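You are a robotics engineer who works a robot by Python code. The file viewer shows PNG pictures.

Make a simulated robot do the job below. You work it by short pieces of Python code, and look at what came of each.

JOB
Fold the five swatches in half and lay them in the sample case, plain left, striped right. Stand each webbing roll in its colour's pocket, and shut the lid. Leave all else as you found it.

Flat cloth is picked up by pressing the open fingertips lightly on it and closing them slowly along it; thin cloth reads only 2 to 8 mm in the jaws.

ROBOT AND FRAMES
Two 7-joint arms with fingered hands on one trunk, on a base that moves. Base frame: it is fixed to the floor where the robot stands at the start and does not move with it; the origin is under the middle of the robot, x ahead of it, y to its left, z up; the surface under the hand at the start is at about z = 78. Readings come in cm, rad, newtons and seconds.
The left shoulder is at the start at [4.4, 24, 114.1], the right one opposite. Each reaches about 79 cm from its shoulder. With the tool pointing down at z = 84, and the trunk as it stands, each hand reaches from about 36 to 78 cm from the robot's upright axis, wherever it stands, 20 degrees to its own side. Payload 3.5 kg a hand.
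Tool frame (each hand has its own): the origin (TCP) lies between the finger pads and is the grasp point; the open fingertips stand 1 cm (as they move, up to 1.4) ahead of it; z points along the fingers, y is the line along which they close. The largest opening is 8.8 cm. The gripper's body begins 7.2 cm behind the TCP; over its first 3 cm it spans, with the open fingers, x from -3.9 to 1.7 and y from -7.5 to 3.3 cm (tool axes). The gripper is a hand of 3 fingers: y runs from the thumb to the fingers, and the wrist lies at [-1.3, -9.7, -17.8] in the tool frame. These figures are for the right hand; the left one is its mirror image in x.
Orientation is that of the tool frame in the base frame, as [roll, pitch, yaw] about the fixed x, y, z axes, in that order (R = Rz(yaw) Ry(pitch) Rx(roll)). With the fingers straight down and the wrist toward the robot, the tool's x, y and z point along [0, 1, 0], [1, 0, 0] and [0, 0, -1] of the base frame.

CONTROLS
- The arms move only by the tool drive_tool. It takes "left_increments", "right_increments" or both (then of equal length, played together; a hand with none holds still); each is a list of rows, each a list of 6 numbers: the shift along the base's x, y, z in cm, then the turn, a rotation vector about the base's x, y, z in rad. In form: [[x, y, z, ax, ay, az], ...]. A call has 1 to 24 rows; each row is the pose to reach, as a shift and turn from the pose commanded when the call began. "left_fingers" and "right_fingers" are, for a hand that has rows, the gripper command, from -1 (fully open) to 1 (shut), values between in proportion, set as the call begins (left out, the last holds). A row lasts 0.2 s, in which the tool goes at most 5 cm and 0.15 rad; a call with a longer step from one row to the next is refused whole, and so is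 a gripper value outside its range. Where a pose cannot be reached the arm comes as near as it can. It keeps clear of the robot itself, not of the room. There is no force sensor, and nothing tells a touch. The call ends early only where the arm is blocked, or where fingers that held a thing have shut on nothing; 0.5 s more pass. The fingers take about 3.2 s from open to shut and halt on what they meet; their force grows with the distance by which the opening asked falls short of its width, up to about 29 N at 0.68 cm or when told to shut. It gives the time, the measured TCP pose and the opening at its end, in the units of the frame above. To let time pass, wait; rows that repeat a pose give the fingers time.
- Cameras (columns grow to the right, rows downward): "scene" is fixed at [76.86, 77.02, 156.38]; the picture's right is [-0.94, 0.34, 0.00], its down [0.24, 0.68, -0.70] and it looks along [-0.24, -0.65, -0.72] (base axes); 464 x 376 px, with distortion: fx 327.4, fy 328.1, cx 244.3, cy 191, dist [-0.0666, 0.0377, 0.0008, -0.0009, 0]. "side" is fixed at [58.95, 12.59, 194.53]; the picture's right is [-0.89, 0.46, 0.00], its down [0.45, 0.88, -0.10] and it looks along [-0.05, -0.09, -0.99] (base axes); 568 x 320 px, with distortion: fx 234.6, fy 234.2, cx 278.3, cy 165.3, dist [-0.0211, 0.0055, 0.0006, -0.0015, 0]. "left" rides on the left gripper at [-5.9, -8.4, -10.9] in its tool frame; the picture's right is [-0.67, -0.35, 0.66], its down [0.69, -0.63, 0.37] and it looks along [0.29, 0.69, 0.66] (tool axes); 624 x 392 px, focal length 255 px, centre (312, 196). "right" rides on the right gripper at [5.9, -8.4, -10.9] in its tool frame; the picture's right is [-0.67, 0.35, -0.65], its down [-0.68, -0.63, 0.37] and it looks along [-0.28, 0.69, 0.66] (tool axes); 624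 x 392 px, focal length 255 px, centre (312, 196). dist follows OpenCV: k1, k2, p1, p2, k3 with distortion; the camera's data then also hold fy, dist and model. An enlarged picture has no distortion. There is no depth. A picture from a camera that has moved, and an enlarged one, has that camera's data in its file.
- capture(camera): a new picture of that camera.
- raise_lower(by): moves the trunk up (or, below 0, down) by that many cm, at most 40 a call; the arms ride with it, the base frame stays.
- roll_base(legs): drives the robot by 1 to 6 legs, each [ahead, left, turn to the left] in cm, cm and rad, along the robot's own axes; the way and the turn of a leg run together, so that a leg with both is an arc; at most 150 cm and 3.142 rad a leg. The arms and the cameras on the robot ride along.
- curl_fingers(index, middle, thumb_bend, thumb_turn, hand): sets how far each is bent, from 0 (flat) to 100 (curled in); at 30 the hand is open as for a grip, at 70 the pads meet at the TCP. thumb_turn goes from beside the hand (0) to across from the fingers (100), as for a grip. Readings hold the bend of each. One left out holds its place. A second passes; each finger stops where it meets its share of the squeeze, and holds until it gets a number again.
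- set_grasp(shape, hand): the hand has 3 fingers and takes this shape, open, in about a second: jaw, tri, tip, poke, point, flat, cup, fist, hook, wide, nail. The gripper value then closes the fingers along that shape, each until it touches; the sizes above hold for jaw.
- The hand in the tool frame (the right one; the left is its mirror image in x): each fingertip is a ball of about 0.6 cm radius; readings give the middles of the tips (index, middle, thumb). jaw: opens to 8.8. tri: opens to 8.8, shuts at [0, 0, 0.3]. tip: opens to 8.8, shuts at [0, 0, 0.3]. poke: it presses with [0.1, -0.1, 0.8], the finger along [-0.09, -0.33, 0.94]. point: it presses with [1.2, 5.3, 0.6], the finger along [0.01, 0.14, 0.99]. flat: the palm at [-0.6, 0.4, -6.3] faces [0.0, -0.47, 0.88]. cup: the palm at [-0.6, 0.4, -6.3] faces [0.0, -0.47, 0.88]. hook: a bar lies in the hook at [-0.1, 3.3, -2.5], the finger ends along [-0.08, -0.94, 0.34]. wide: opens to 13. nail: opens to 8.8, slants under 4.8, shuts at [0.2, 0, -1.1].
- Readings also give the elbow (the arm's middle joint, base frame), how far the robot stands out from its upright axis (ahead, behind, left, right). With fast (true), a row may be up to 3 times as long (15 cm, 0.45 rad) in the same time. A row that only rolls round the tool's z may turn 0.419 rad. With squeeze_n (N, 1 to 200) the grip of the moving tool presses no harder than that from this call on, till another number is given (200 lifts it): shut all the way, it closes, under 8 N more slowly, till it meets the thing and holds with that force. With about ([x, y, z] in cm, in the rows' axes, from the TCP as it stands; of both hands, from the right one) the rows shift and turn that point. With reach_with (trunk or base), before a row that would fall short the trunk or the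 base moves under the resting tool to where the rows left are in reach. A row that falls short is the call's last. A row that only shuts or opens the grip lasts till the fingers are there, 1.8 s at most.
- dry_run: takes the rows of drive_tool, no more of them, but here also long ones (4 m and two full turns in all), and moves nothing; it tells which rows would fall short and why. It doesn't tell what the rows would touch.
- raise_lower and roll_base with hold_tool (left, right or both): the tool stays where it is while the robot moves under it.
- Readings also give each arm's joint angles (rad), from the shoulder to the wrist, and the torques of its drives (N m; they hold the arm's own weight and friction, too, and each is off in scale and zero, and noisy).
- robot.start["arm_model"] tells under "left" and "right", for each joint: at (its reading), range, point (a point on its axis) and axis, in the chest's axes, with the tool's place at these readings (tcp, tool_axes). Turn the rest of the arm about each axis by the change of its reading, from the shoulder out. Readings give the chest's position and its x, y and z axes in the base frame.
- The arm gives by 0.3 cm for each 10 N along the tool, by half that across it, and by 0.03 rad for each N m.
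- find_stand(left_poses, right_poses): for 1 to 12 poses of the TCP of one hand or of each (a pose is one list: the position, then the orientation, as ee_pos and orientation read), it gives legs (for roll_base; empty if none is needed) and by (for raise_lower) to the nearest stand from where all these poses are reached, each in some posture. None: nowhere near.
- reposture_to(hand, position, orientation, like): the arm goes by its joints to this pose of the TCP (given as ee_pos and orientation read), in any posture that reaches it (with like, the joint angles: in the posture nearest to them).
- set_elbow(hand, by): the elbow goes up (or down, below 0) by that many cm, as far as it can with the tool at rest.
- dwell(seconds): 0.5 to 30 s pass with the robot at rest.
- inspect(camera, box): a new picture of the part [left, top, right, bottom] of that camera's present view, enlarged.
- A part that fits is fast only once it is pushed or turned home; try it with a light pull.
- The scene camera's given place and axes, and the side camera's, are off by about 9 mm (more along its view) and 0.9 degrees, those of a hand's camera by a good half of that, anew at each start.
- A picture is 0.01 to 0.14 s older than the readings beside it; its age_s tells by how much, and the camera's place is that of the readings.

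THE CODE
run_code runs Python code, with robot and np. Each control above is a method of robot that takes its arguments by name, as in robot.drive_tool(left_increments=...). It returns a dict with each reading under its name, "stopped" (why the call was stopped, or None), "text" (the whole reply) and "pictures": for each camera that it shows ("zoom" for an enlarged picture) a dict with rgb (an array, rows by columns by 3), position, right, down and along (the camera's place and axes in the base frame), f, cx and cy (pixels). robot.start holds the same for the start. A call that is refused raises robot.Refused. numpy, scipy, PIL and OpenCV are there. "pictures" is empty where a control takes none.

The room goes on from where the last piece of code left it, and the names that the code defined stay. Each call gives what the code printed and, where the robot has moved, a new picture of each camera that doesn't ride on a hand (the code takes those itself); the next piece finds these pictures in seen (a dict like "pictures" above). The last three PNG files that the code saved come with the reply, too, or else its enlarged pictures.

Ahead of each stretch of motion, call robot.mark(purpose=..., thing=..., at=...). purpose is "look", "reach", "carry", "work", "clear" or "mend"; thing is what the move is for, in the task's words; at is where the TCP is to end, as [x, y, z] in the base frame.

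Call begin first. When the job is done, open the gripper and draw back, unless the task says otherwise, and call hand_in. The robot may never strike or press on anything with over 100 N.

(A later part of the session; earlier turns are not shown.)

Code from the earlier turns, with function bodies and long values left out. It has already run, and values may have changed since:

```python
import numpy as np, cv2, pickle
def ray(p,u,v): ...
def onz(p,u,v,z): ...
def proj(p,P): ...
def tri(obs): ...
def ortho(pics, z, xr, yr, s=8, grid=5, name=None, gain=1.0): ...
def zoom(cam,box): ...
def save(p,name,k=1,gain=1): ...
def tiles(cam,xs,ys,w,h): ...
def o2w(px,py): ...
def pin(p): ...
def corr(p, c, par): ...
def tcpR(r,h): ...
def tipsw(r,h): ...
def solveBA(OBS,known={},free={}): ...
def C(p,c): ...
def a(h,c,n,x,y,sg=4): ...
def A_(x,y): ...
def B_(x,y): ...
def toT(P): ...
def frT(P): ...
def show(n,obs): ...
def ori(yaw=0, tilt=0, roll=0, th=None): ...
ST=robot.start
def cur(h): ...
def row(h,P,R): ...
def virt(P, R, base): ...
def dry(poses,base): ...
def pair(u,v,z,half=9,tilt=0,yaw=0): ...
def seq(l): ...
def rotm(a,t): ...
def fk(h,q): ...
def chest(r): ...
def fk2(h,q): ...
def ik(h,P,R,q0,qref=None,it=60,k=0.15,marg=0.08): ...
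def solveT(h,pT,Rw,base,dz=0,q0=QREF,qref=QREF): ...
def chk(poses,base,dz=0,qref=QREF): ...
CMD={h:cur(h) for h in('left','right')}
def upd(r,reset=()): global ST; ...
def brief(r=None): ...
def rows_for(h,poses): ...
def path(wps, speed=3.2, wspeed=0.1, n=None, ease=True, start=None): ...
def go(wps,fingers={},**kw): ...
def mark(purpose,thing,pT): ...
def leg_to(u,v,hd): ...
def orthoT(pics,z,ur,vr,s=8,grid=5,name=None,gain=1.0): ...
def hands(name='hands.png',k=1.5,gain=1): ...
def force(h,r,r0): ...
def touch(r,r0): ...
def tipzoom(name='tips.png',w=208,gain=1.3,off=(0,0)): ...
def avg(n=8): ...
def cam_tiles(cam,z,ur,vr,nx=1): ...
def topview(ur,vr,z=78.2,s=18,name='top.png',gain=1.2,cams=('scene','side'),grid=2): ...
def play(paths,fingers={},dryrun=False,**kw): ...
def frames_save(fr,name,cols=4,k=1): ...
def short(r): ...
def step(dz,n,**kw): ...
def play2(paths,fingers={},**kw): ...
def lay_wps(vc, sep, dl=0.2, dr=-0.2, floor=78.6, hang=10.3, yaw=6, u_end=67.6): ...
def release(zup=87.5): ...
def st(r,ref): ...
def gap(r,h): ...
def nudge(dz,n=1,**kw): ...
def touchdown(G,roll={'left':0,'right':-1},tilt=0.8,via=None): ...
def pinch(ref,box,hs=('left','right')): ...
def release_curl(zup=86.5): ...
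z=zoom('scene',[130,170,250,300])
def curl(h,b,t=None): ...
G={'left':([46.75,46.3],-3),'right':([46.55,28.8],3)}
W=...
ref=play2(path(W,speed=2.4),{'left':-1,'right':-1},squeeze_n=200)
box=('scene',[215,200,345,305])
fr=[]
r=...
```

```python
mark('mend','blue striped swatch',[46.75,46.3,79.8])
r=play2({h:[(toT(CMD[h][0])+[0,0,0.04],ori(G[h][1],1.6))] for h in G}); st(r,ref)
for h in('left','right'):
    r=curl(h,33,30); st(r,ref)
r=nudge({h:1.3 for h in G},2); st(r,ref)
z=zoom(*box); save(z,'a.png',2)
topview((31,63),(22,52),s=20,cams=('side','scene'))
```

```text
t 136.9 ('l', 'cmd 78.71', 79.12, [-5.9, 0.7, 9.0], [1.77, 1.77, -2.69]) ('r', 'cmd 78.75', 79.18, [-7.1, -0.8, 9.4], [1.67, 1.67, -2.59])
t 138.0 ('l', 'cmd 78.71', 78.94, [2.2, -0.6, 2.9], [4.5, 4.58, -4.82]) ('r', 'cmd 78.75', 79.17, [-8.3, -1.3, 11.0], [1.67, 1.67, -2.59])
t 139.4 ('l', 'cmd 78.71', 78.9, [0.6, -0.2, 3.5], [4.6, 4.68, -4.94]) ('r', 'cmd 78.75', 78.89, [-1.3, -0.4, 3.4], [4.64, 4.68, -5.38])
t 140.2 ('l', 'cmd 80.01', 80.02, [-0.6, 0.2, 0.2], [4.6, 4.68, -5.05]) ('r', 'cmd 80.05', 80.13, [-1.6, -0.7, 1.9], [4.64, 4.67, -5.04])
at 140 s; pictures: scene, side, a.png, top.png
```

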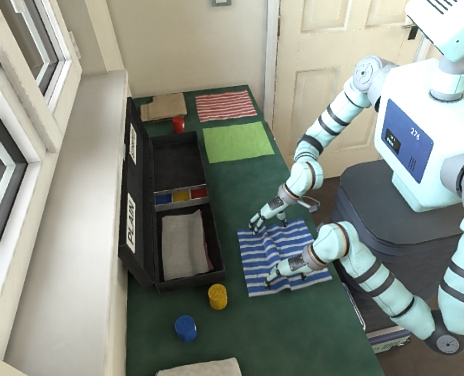

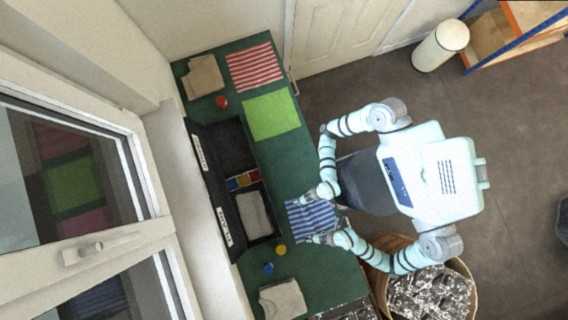

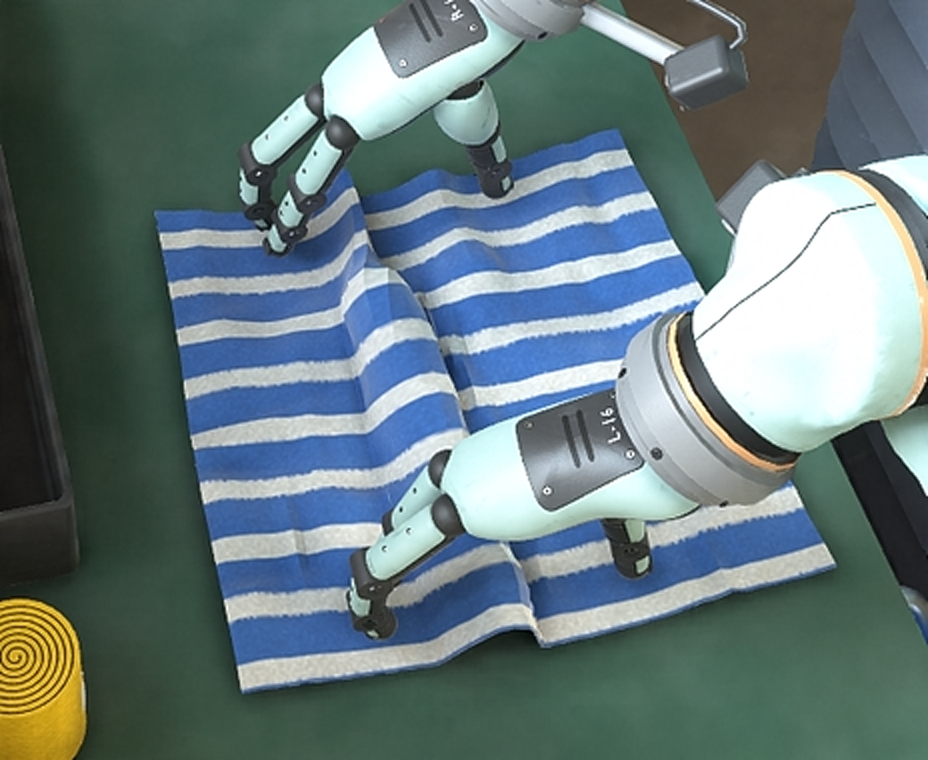

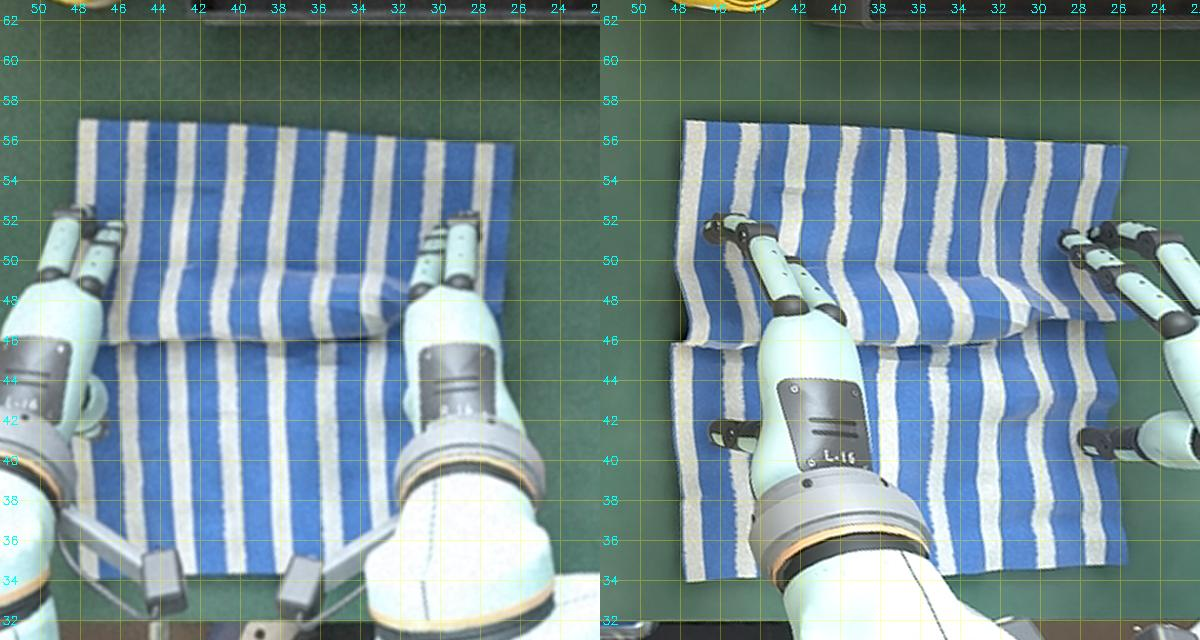

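```python
mark('mend','blue striped swatch',[46.7,46.2,79.8])
rows={}
for h,d in(('left',2.5),('right',4.0)):
    p=toT(CMD[h][0]); R=ori(G[h][1],-3.5); z=79.15
    l=[([p[0],p[1],79.6],ori(G[h][1],-1.5)),([p[0],p[1],z],R),([p[0],p[1],z],R)]
    l+=[([p[0]+d*(i+1)/5,p[1],z],R) for i in range(5)]
    l+=[([p[0]+d,p[1],z],R),([p[0]+d,p[1],80.3],R)]
    rows[h]=l
r=play2(rows); st(r,ref)
G={'left':([46.8,46.1],-3),'right':([47.1,28.8],3)}
r=play2(path({h:[([*G[h][0],80.2],ori(G[h][1],0.7))] for h in G},n=7),{'left':0.05,'right':0.05}); st(r,ref)
z=zoom(*box); save(z,'a.png',2)
topview((31,63),(22,52),s=20,cams=('side','scene'))
```

```text
t 142.7 ('l', 'cmd 80.30', 80.33, [-1.1, 0.3, -0.9], [4.6, 4.62, -5.05]) ('r', 'cmd 80.30', 80.38, [-0.9, -0.2, -1.3], [4.64, 4.59, -4.96])
t 144.4 ('l', 'cmd 80.20', 80.21, [-0.6, 0.2, 1.3], [2.63, 2.71, -2.65]) ('r', 'cmd 80.20', 80.22, [-1.3, -0.2, 0.7], [2.76, 2.77, -2.71])
at 144 s; pictures: scene, side, a.png, top.png
```

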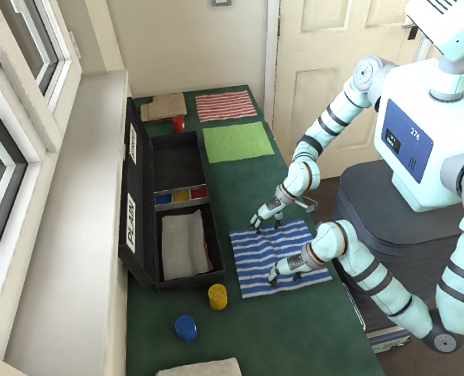

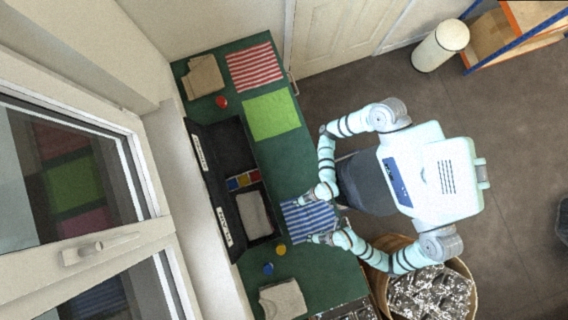

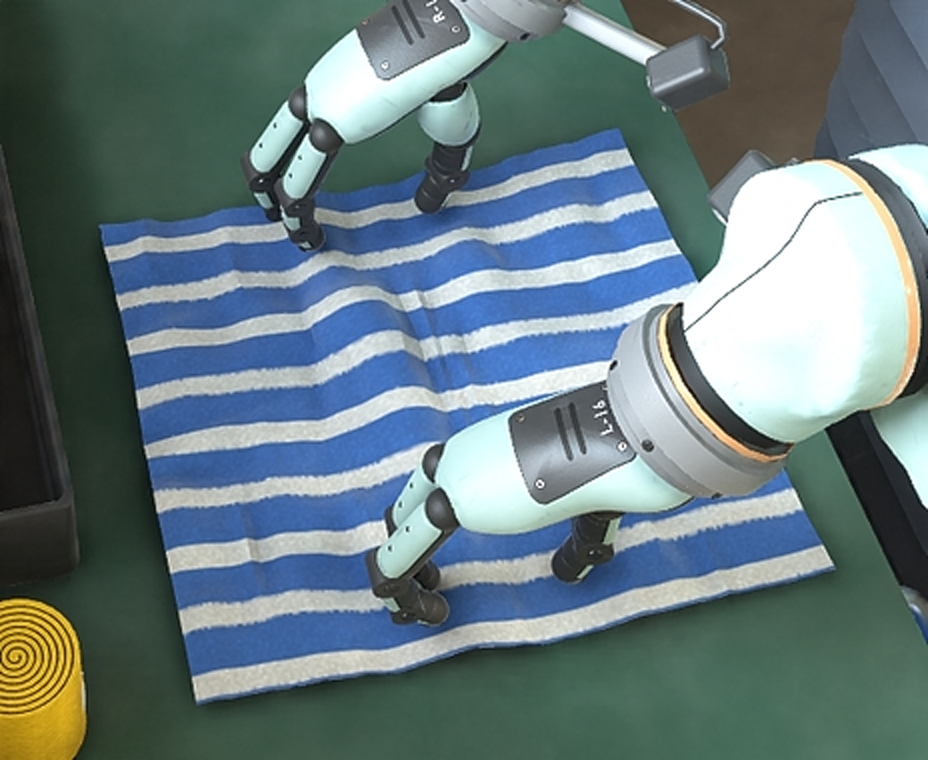

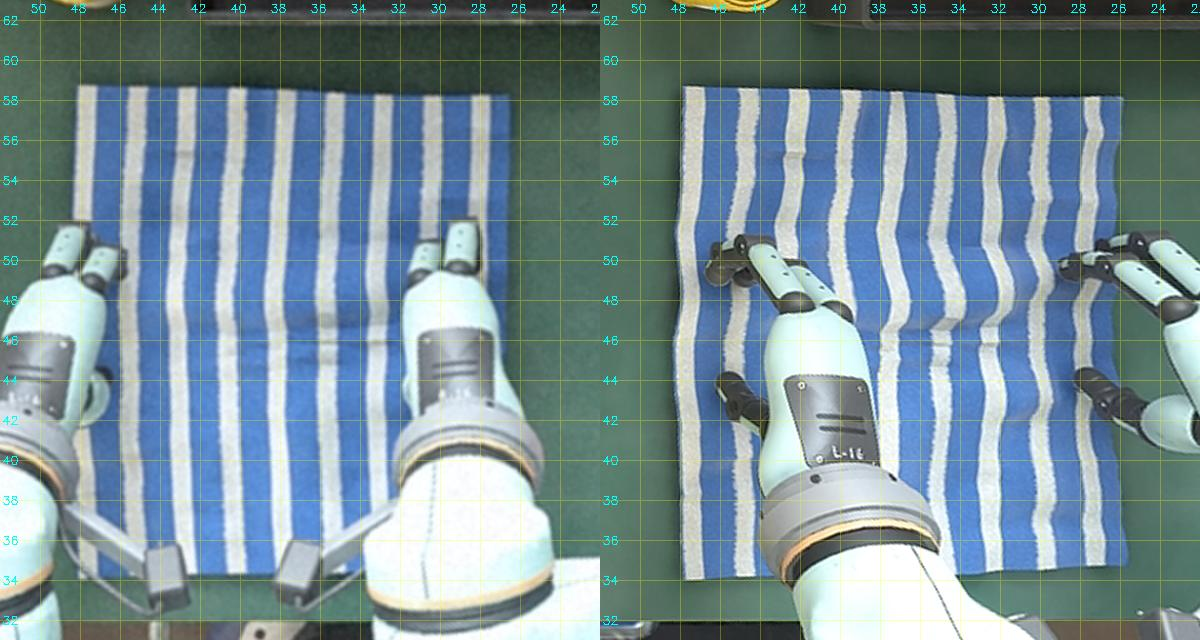

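```python
mark('work','blue striped swatch',[46.5,46.1,78.9])
G={'left':([46.5,46.1],-3),'right':([46.75,28.8],3)}
r=play2(path({h:[([*G[h][0],79.5],ori(G[h][1],0.7)),([*G[h][0],78.74],ori(G[h][1],0.7))] for h in G},n=4)); st(r,ref)
fr=[]
for h in('right','left'):
    r=curl(h,62,66); st(r,ref); fr.append(zoom(*box)['rgb'])
frames_save(fr,'movie.png',2,1.5)
tipzoom(w=260)
topview((31,63),(22,52),s=20,cams=('side','scene'))
```

```text
t 145.7 ('l', 'cmd 78.74', 78.98, [0.0, 0.5, 6.4], [2.74, 2.71, -2.65]) ('r', 'cmd 78.74', 79.04, [-1.4, -0.5, 6.8], [2.76, 2.77, -2.66])
t 146.7 ('l', 'cmd 78.74', 79.02, [0.2, 0.5, 7.8], [2.72, 2.66, -2.65]) ('r', 'cmd 78.74', 79.14, [-7.3, -0.8, 10.0], [1.47, 1.47, -2.23])
t 147.6 ('l', 'cmd 78.74', 79.08, [-3.8, 0.9, 8.3], [1.5, 1.46, -1.6]) ('r', 'cmd 78.74', 79.14, [-6.9, -0.7, 8.9], [1.47, 1.47, -2.23])
at 148 s; pictures: scene, side, movie.png, tips.png, top.png
```

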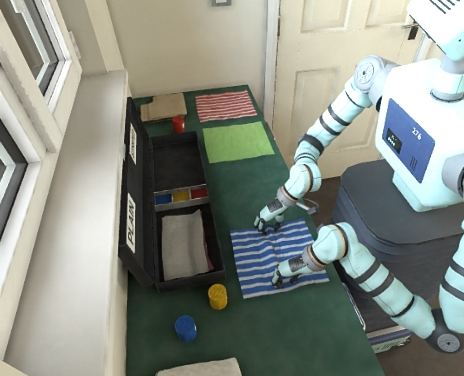

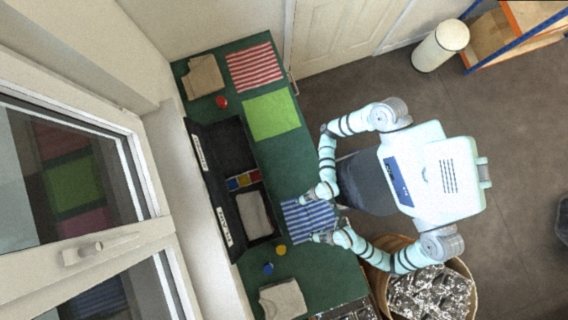

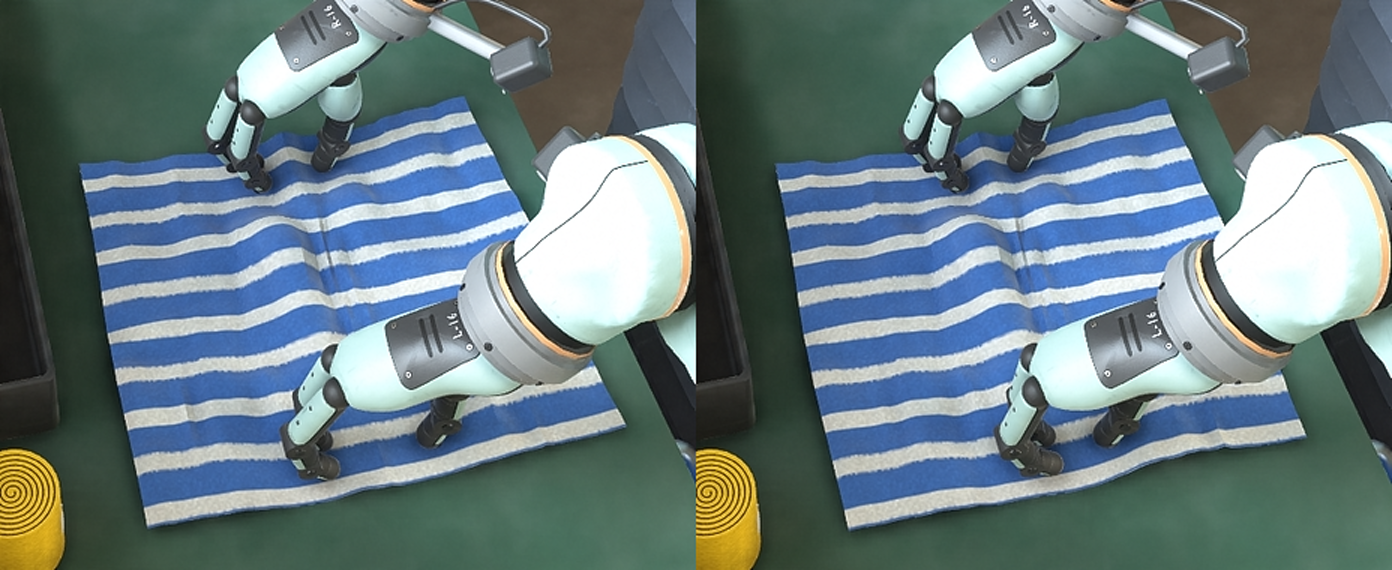

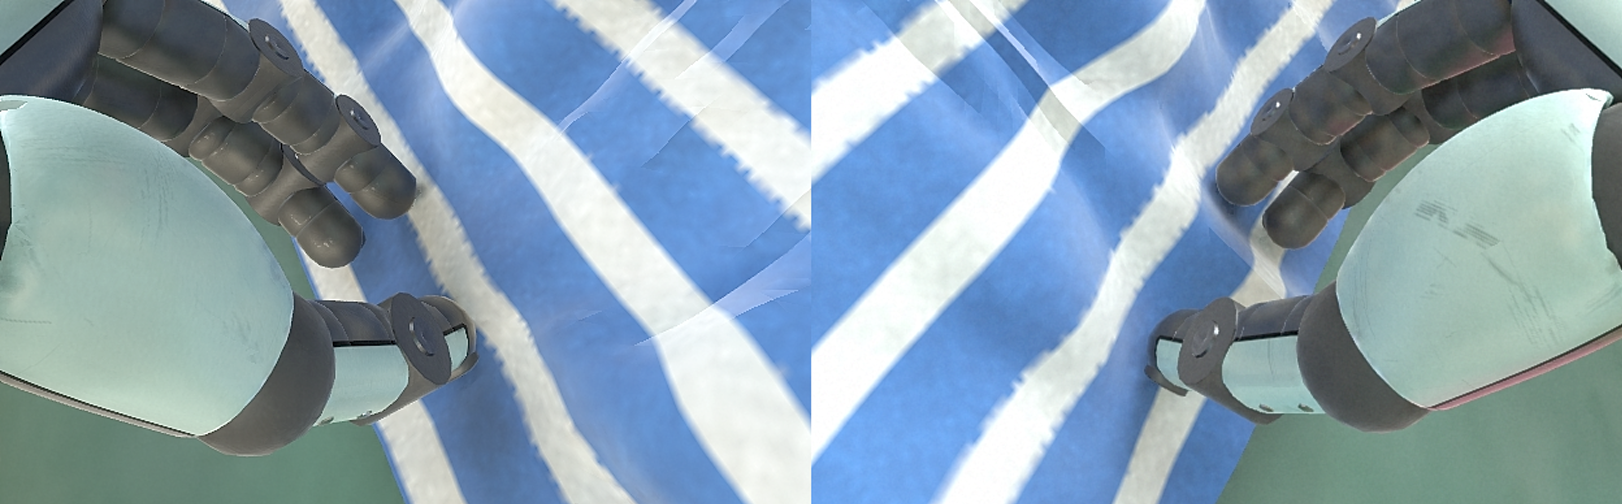

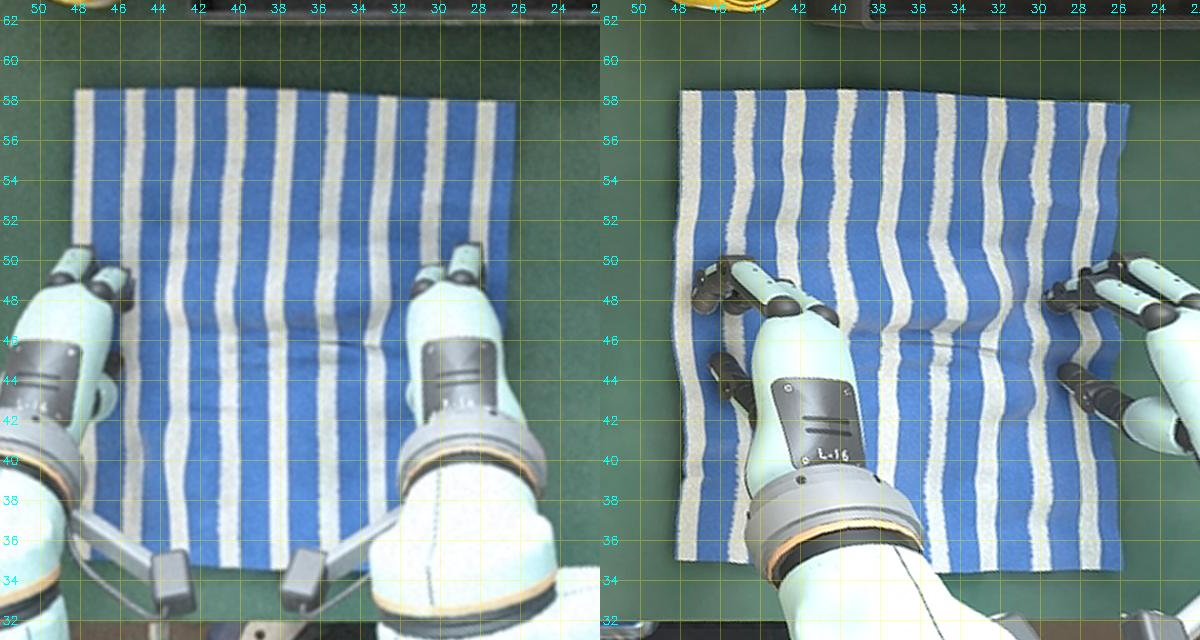

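```python
mark('mend','blue striped swatch',[43.9,46.1,78.9])
r=nudge({h:1.2 for h in G},2)
G={'left':([43.9,46.1],-2),'right':([43.4,28.8],2)}
P=path({h:[([*G[h][0],80.0],ori(G[h][1],0.6))] for h in G},n=9)
for h in G: P[h]+=[([*G[h][0],79.8],ori(G[h][1],0.6)),([*G[h][0],79.5],ori(G[h][1],0.6))]
ref=play2(P,{'left':-1,'right':-1}); st(ref,ref)
r=nudge({h:78.72-ref[h+'_ee_pos'][2] for h in G},2); st(r,ref)
mark('work','blue striped swatch',[43.9,46.1,78.9])
fr=[zoom(*box)['rgb']]
for h in('right','left'):
    r=curl(h,48,44); st(r,ref); fr.append(zoom(*box)['rgb'])
frames_save(fr,'movie.png',3)
tipzoom(w=312)
topview((31,63),(22,52),s=20,cams=('side','scene'))
```

```text
t 151.1 ('l', 'cmd 79.50', 79.55, [0.0, 0.0, 0.0], [4.92, 4.9, -4.96]) ('r', 'cmd 79.50', 79.54, [0.0, 0.0, 0.0], [4.8, 4.96, -5.0])
t 152.0 ('l', 'cmd 78.67', 78.87, [-0.1, 0.3, 3.5], [4.92, 4.95, -4.96]) ('r', 'cmd 78.68', 78.93, [0.9, 0.5, 4.8], [4.8, 4.96, -5.0])
t 153.3 ('l', 'cmd 78.67', 78.91, [-0.7, 1.3, 5.0], [4.92, 4.98, -4.96]) ('r', 'cmd 78.68', 78.98, [-1.0, -1.0, 6.9], [4.31, 3.22, -4.03])
t 154.4 ('l', 'cmd 78.67', 78.99, [0.2, 0.6, 7.7], [3.04, 3.55, -4.02]) ('r', 'cmd 78.68', 78.98, [-0.4, -0.6, 6.7], [4.31, 3.22, -3.92])
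at 154 s; pictures: scene, side, movie.png, tips.png, top.png
```

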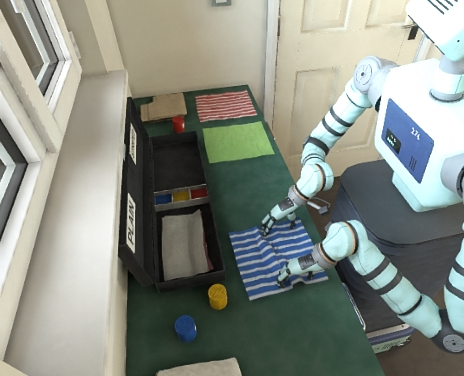

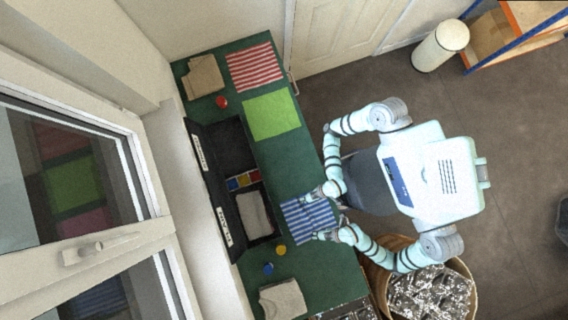

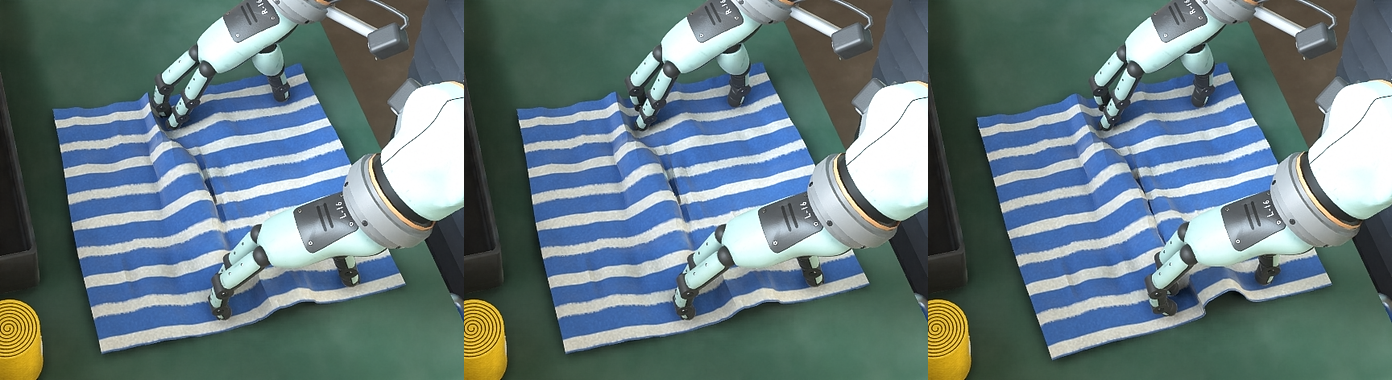

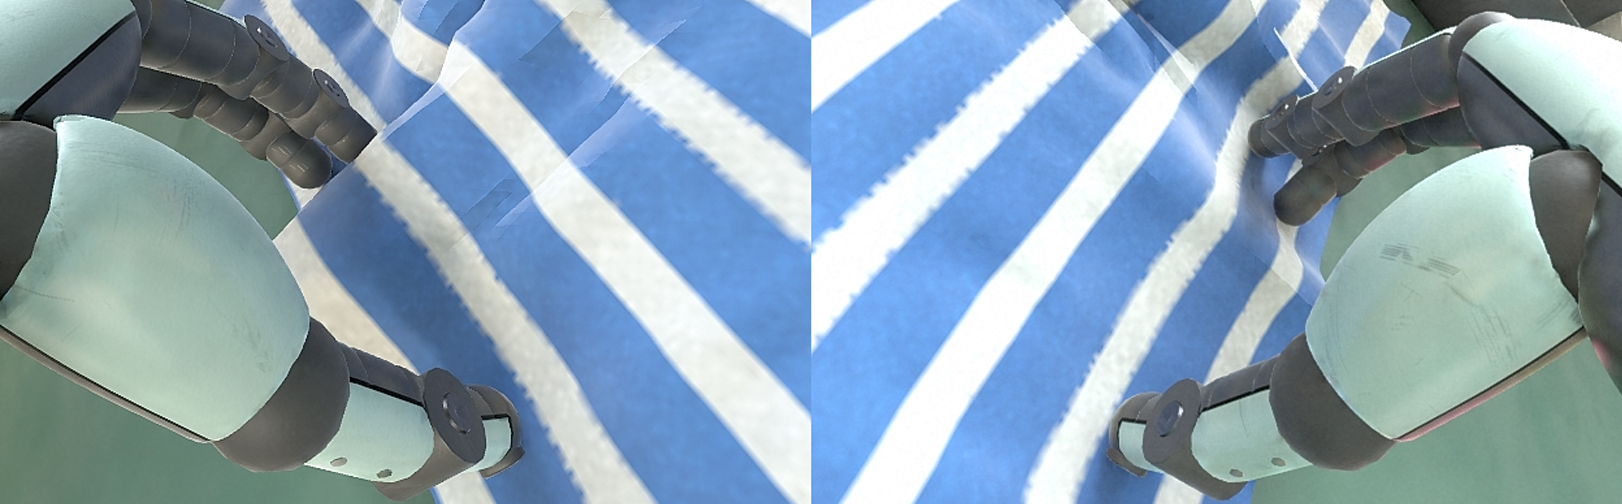

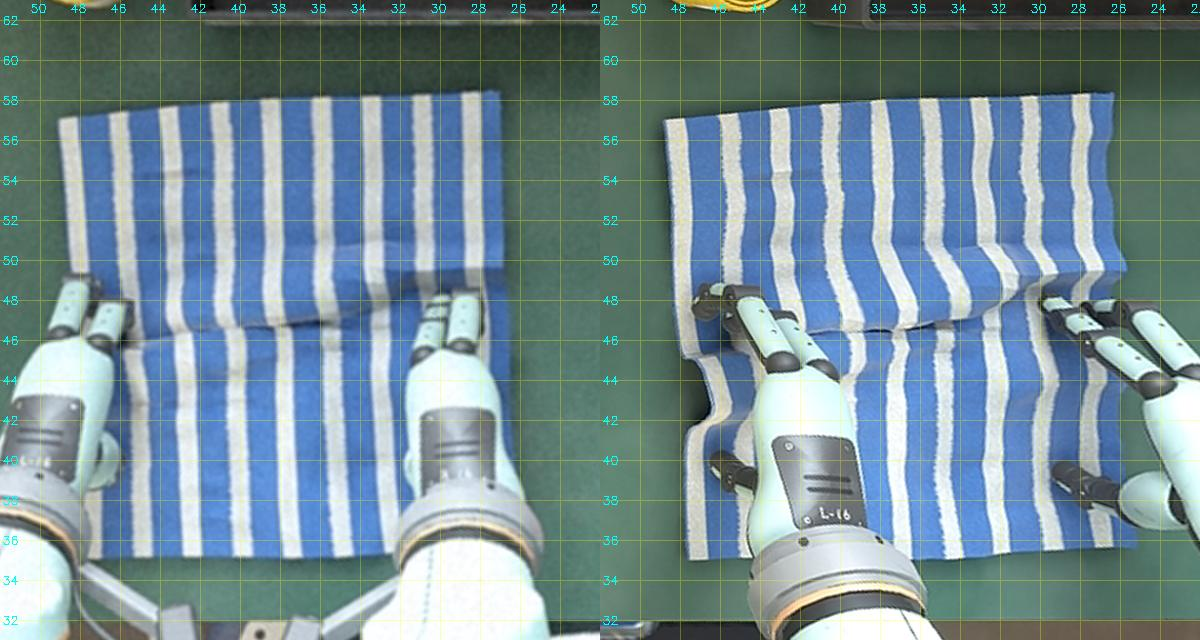

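```python
mark('mend','blue striped swatch',[46.7,46.2,80])
r=play2(path({h:[(toT(CMD[h][0])+[0,0,1.6],ori(G[h][1],-1)),([47.6,G[h][0][1]+0.2,81.2],ori(G[h][1],-5))] for h in G},n=5))
for h in('left','right'): r=curl(h,30,52)
rows={}
for h,d in(('left',3.2),('right',2.5)):
    p=toT(CMD[h][0]); R=ori(G[h][1],-5); z=79.2
    l=[([p[0],p[1],80.0],R),([p[0],p[1],z],R),([p[0],p[1],z],R)]
    l+=[([p[0]+d*(i+1)/5,p[1],z],R) for i in range(5)]
    l+=[([p[0]+d,p[1],z],R),([p[0]+d,p[1],80.4],R),([48.5,p[1],80.7],ori(G[h][1],-2)),([46.6,p[1],80.4],ori(G[h][1],0.8))]
    rows[h]=l
r=play2(rows); st(r,ref); print(r['left_fingertips'],r['right_fingertips'])
z=zoom(*box); save(z,'a.png',2)
topview((31,63),(22,52),s=20,cams=('side','scene'))
```

```text
t 161.6 ('l', 'cmd 80.40', 80.48, [-1.8, 0.7, -0.2], [4.88, 4.98, -2.66]) ('r', 'cmd 80.40', 80.36, [-0.9, -0.5, -1.1], [4.92, 4.88, -2.56])
[[-0.5, 4.88, 0.16], [0.98, 4.98, 0.28], [-0.4, -2.66, 0.28]] [[0.46, 4.92, 0.2], [-0.95, 4.88, 0.31], [0.35, -2.56, 0.17]]
at 162 s; pictures: scene, side, a.png, top.png
```

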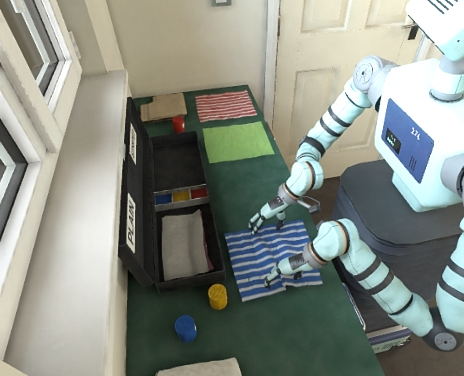

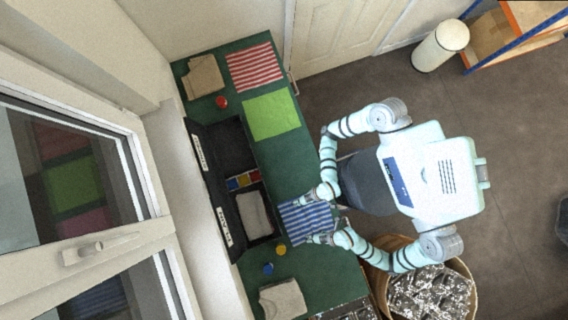

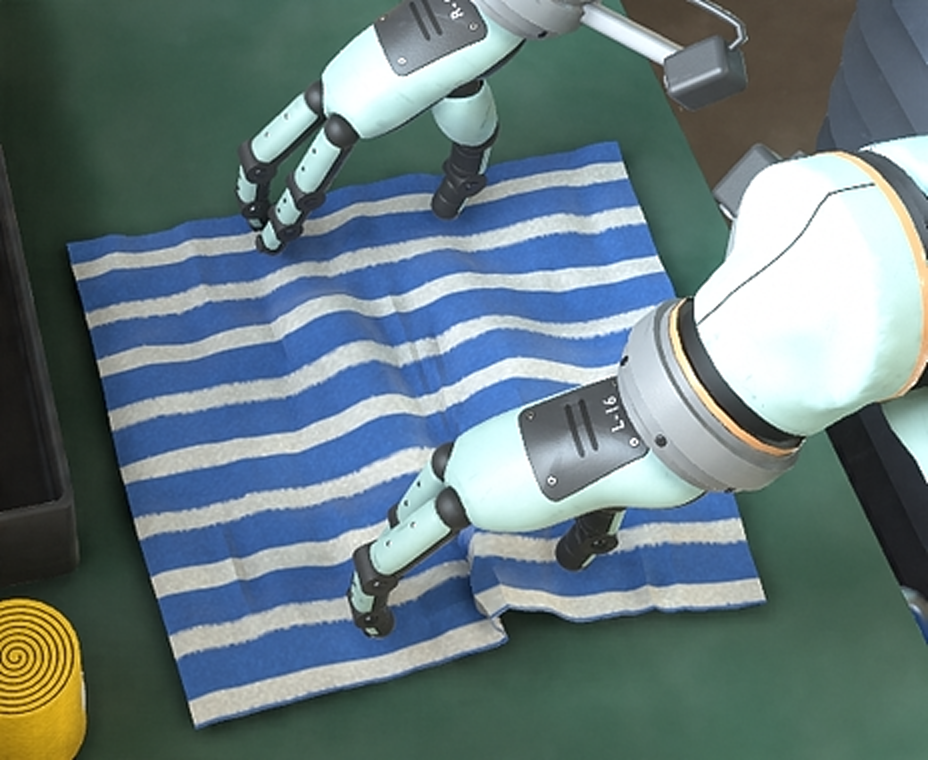

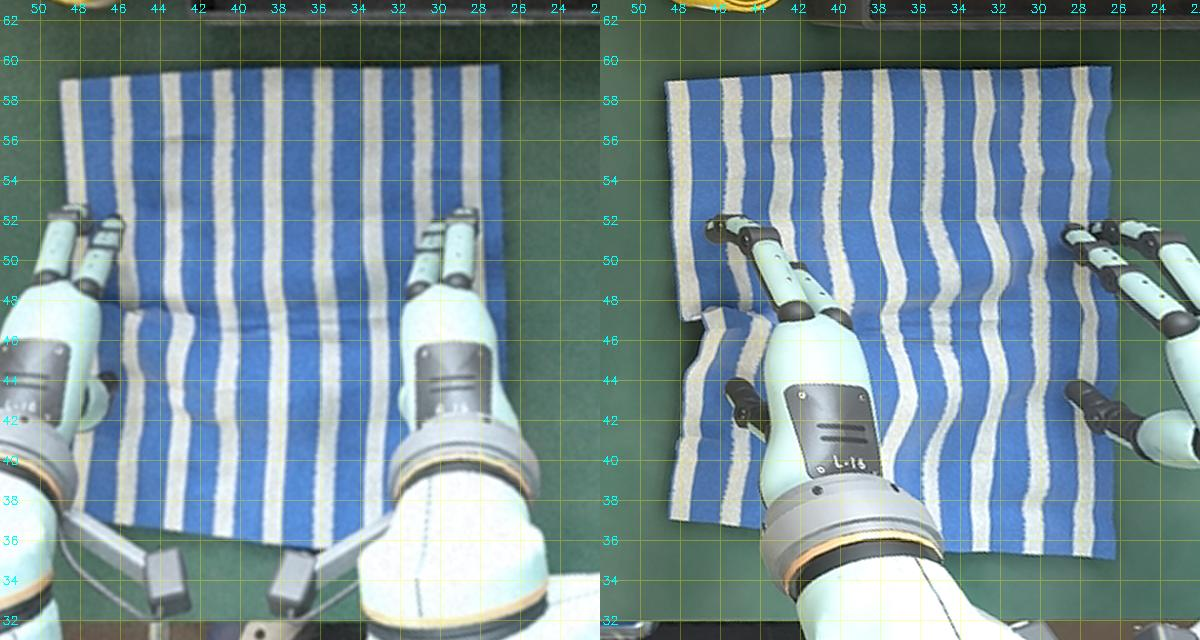

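```python
mark('mend','blue striped swatch',[45.6,46.2,80])
R=ori(-2,7); z=79.0
l=[([45.8,46.3,79.8],ori(-2,4)),([45.4,46.3,z],R),([45.4,46.3,z],R)]+[([45.4-3.0*(i+1)/5,46.3,z],R) for i in range(5)]+[([42.4,46.3,z],R),([42.4,46.3,80.3],R),([44,46.2,80.7],ori(-2,4)),([45.5,46.2,80.2],ori(-2,1))]
r=play2({'left':l}); st(r,ref)
z=zoom(*box); save(z,'a.png',2)
topview((31,63),(22,52),s=20,cams=('side','scene'))
```

```text
t 164.5 ('l', 'cmd 80.20', 80.26, [0.0, 0.3, -0.6], [4.88, 4.98, -2.66]) ('r', 'cmd 80.40', 80.37, [0.0, -0.4, -1.1], [4.92, 4.88, -2.56])
at 164 s; pictures: scene, side, a.png, top.png
```

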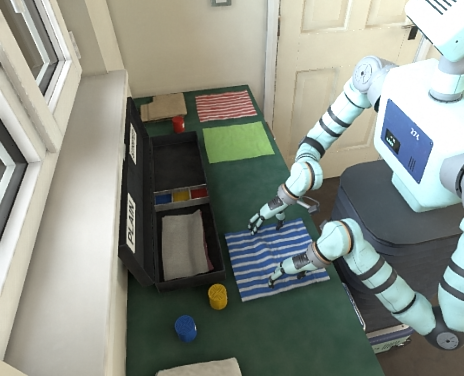

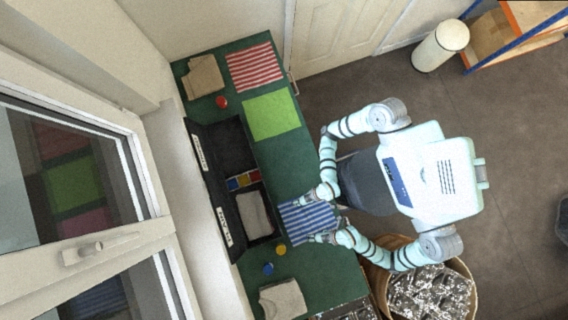

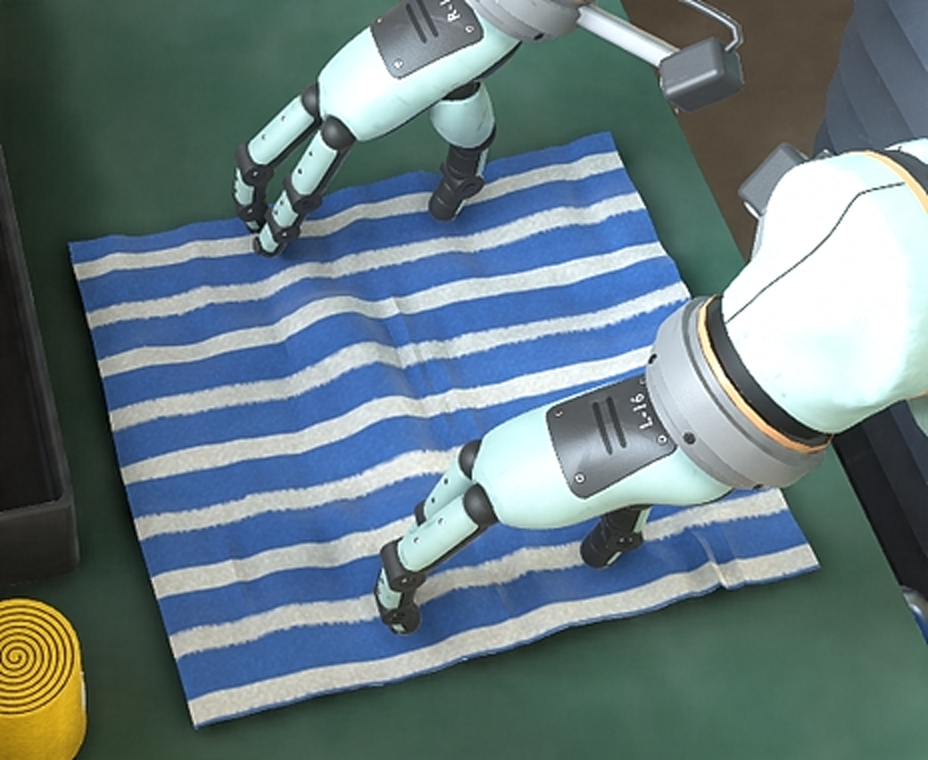

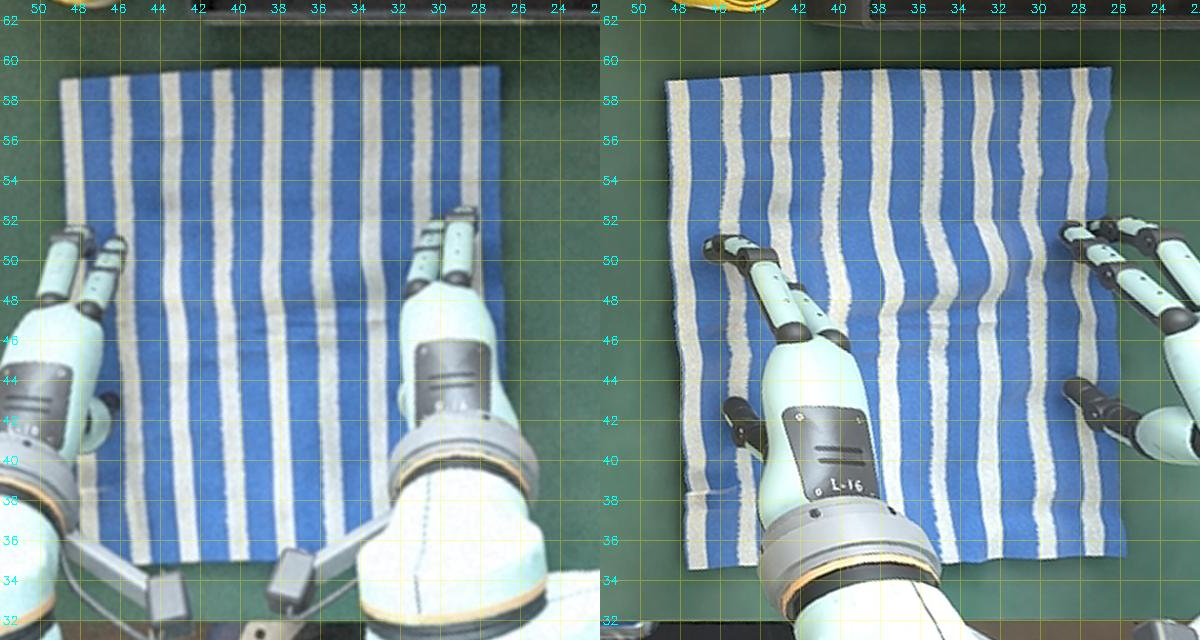

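```python
mark('work','blue striped swatch',[45.75,46.1,78.9])
G={'left':([45.75,46.1],0),'right':([46.3,29.0],2)}
r=play2(path({h:[([*G[h][0],79.5],ori(G[h][1],0.8)),([*G[h][0],78.7],ori(G[h][1],0.8))] for h in G},n=4)); st(r,ref)
fr=[zoom(*box)['rgb']]
for h in('right','left'):
    r=curl(h,50,58); st(r,ref); fr.append(zoom(*box)['rgb'])
frames_save(fr,'movie.png',3)
tipzoom(w=312)
topview((31,63),(22,52),s=20,cams=('side','scene'))
```

```text
t 165.7 ('l', 'cmd 78.70', 79.04, [-2.3, 0.9, 8.6], [4.88, 4.98, -2.66]) ('r', 'cmd 78.70', 79.02, [-2.1, -1.1, 8.4], [4.92, 4.94, -2.6])
t 166.9 ('l', 'cmd 78.70', 79.03, [-2.1, 0.9, 8.6], [4.88, 4.98, -2.71]) ('r', 'cmd 78.70', 79.11, [-3.0, -0.9, 11.0], [4.04, 2.93, -2.63])
t 168.0 ('l', 'cmd 78.70', 79.04, [-4.1, 0.9, 8.8], [2.76, 2.77, -2.54]) ('r', 'cmd 78.70', 79.11, [-3.3, -1.0, 10.8], [2.78, 2.93, -2.51])
at 168 s; pictures: scene, side, movie.png, tips.png, top.png
```

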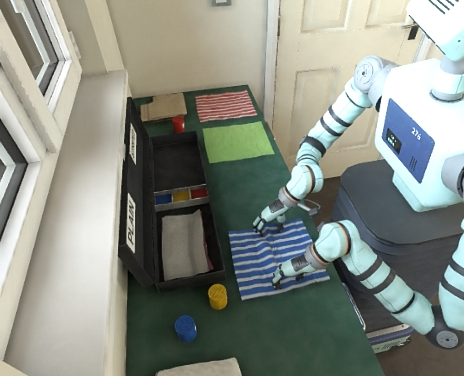

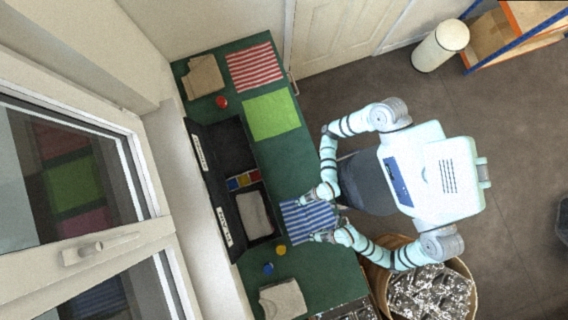

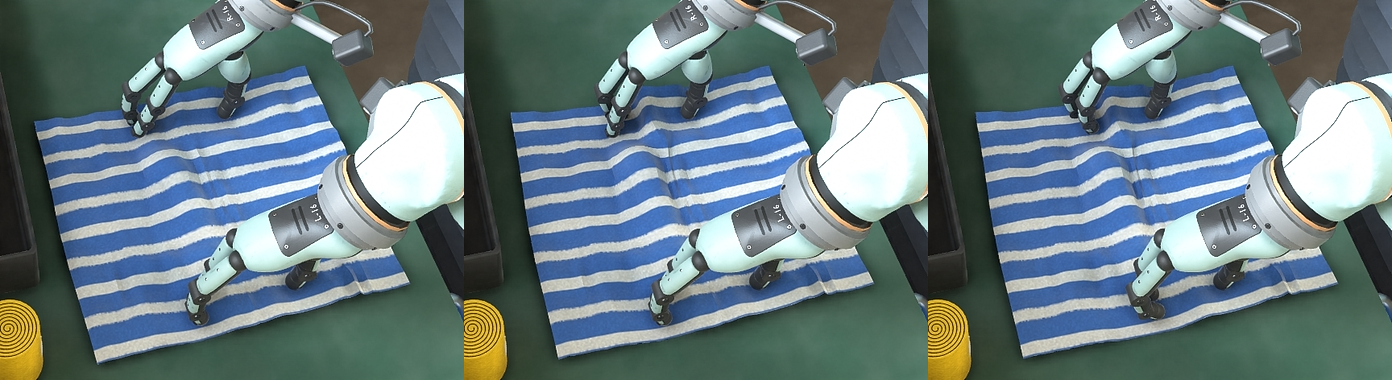

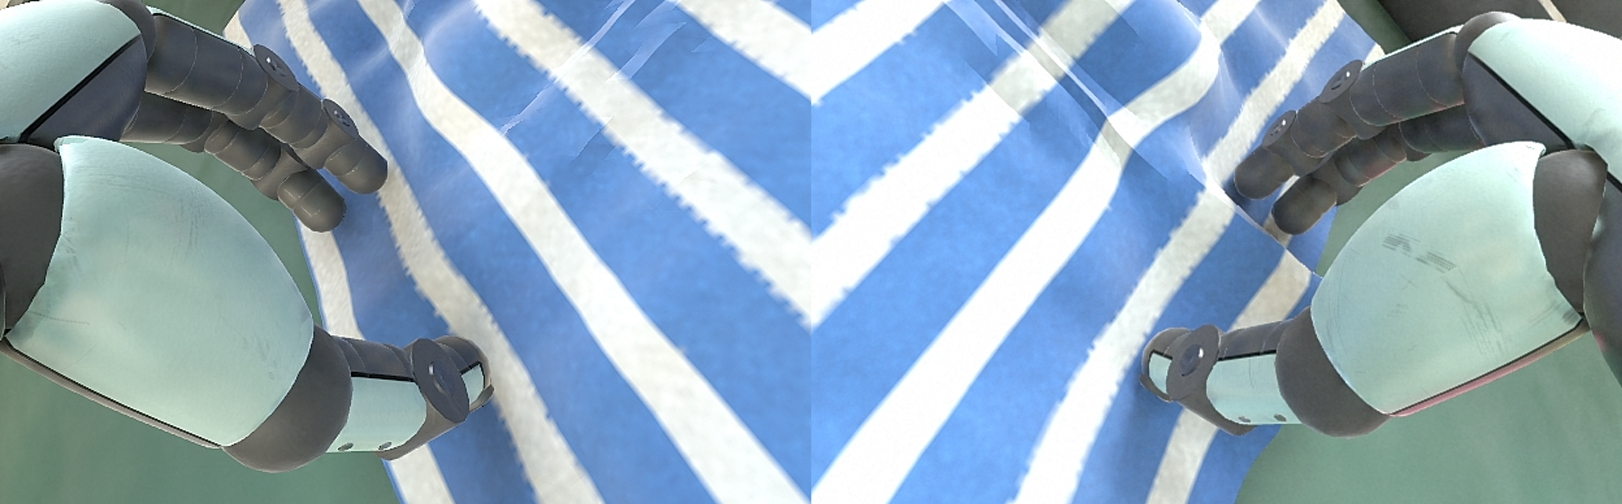

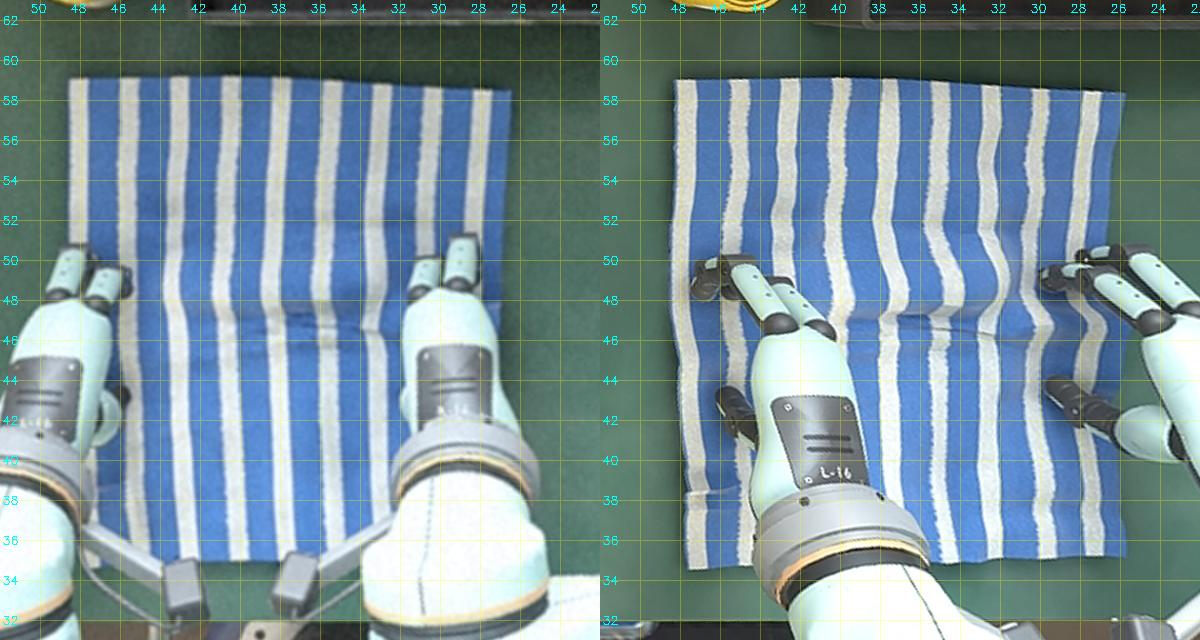

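```python
print(np.round(tipsw(ST,'left')[:,2],2),np.round(tipsw(ST,'right')[:,2],2))
mark('mend','blue striped swatch',[45.75,46.1,78.9])
r=curl('left',30,54); st(r,ref)
r=play2({'left':[([45.75,46.1,78.7],ori(0,-1.2))]}); st(r,ref); print(np.round(tipsw(ST,'left')[:,2],2))
mark('work','blue striped swatch',[45.75,46.1,78.9])
r=curl('left',50,55); st(r,ref); print(np.round(tipsw(ST,'left')[:,2],2))
z=zoom(*box); save(z,'a.png',2)
tipzoom(w=312)
topview((31,63),(22,52),s=20,cams=('side','scene'))
```

```text
[78.65 78.8  78.68] [78.74 78.73 78.73]
t 168.9 ('l', 'cmd 78.70', 79.03, [-3.0, 0.9, 8.2], [4.5, 5.0, -2.58]) ('r', 'cmd 78.70', 79.11, [-3.1, -0.8, 10.2], [2.78, 2.93, -2.51])
t 169.5 ('l', 'cmd 78.70', 79.03, [-2.3, 1.0, 6.0], [4.72, 5.09, -2.46]) ('r', 'cmd 78.70', 79.11, [-3.9, -1.1, 11.0], [2.78, 2.93, -2.51])
[78.71 78.63 78.75]
t 170.4 ('l', 'cmd 78.70', 79.05, [2.4, 0.4, 5.5], [4.19, 3.31, -2.45]) ('r', 'cmd 78.70', 79.11, [-3.2, -0.5, 10.8], [2.78, 2.79, -2.61])
[78.53 78.75 78.77]
at 170 s; pictures: scene, side, a.png, tips.png, top.png
```

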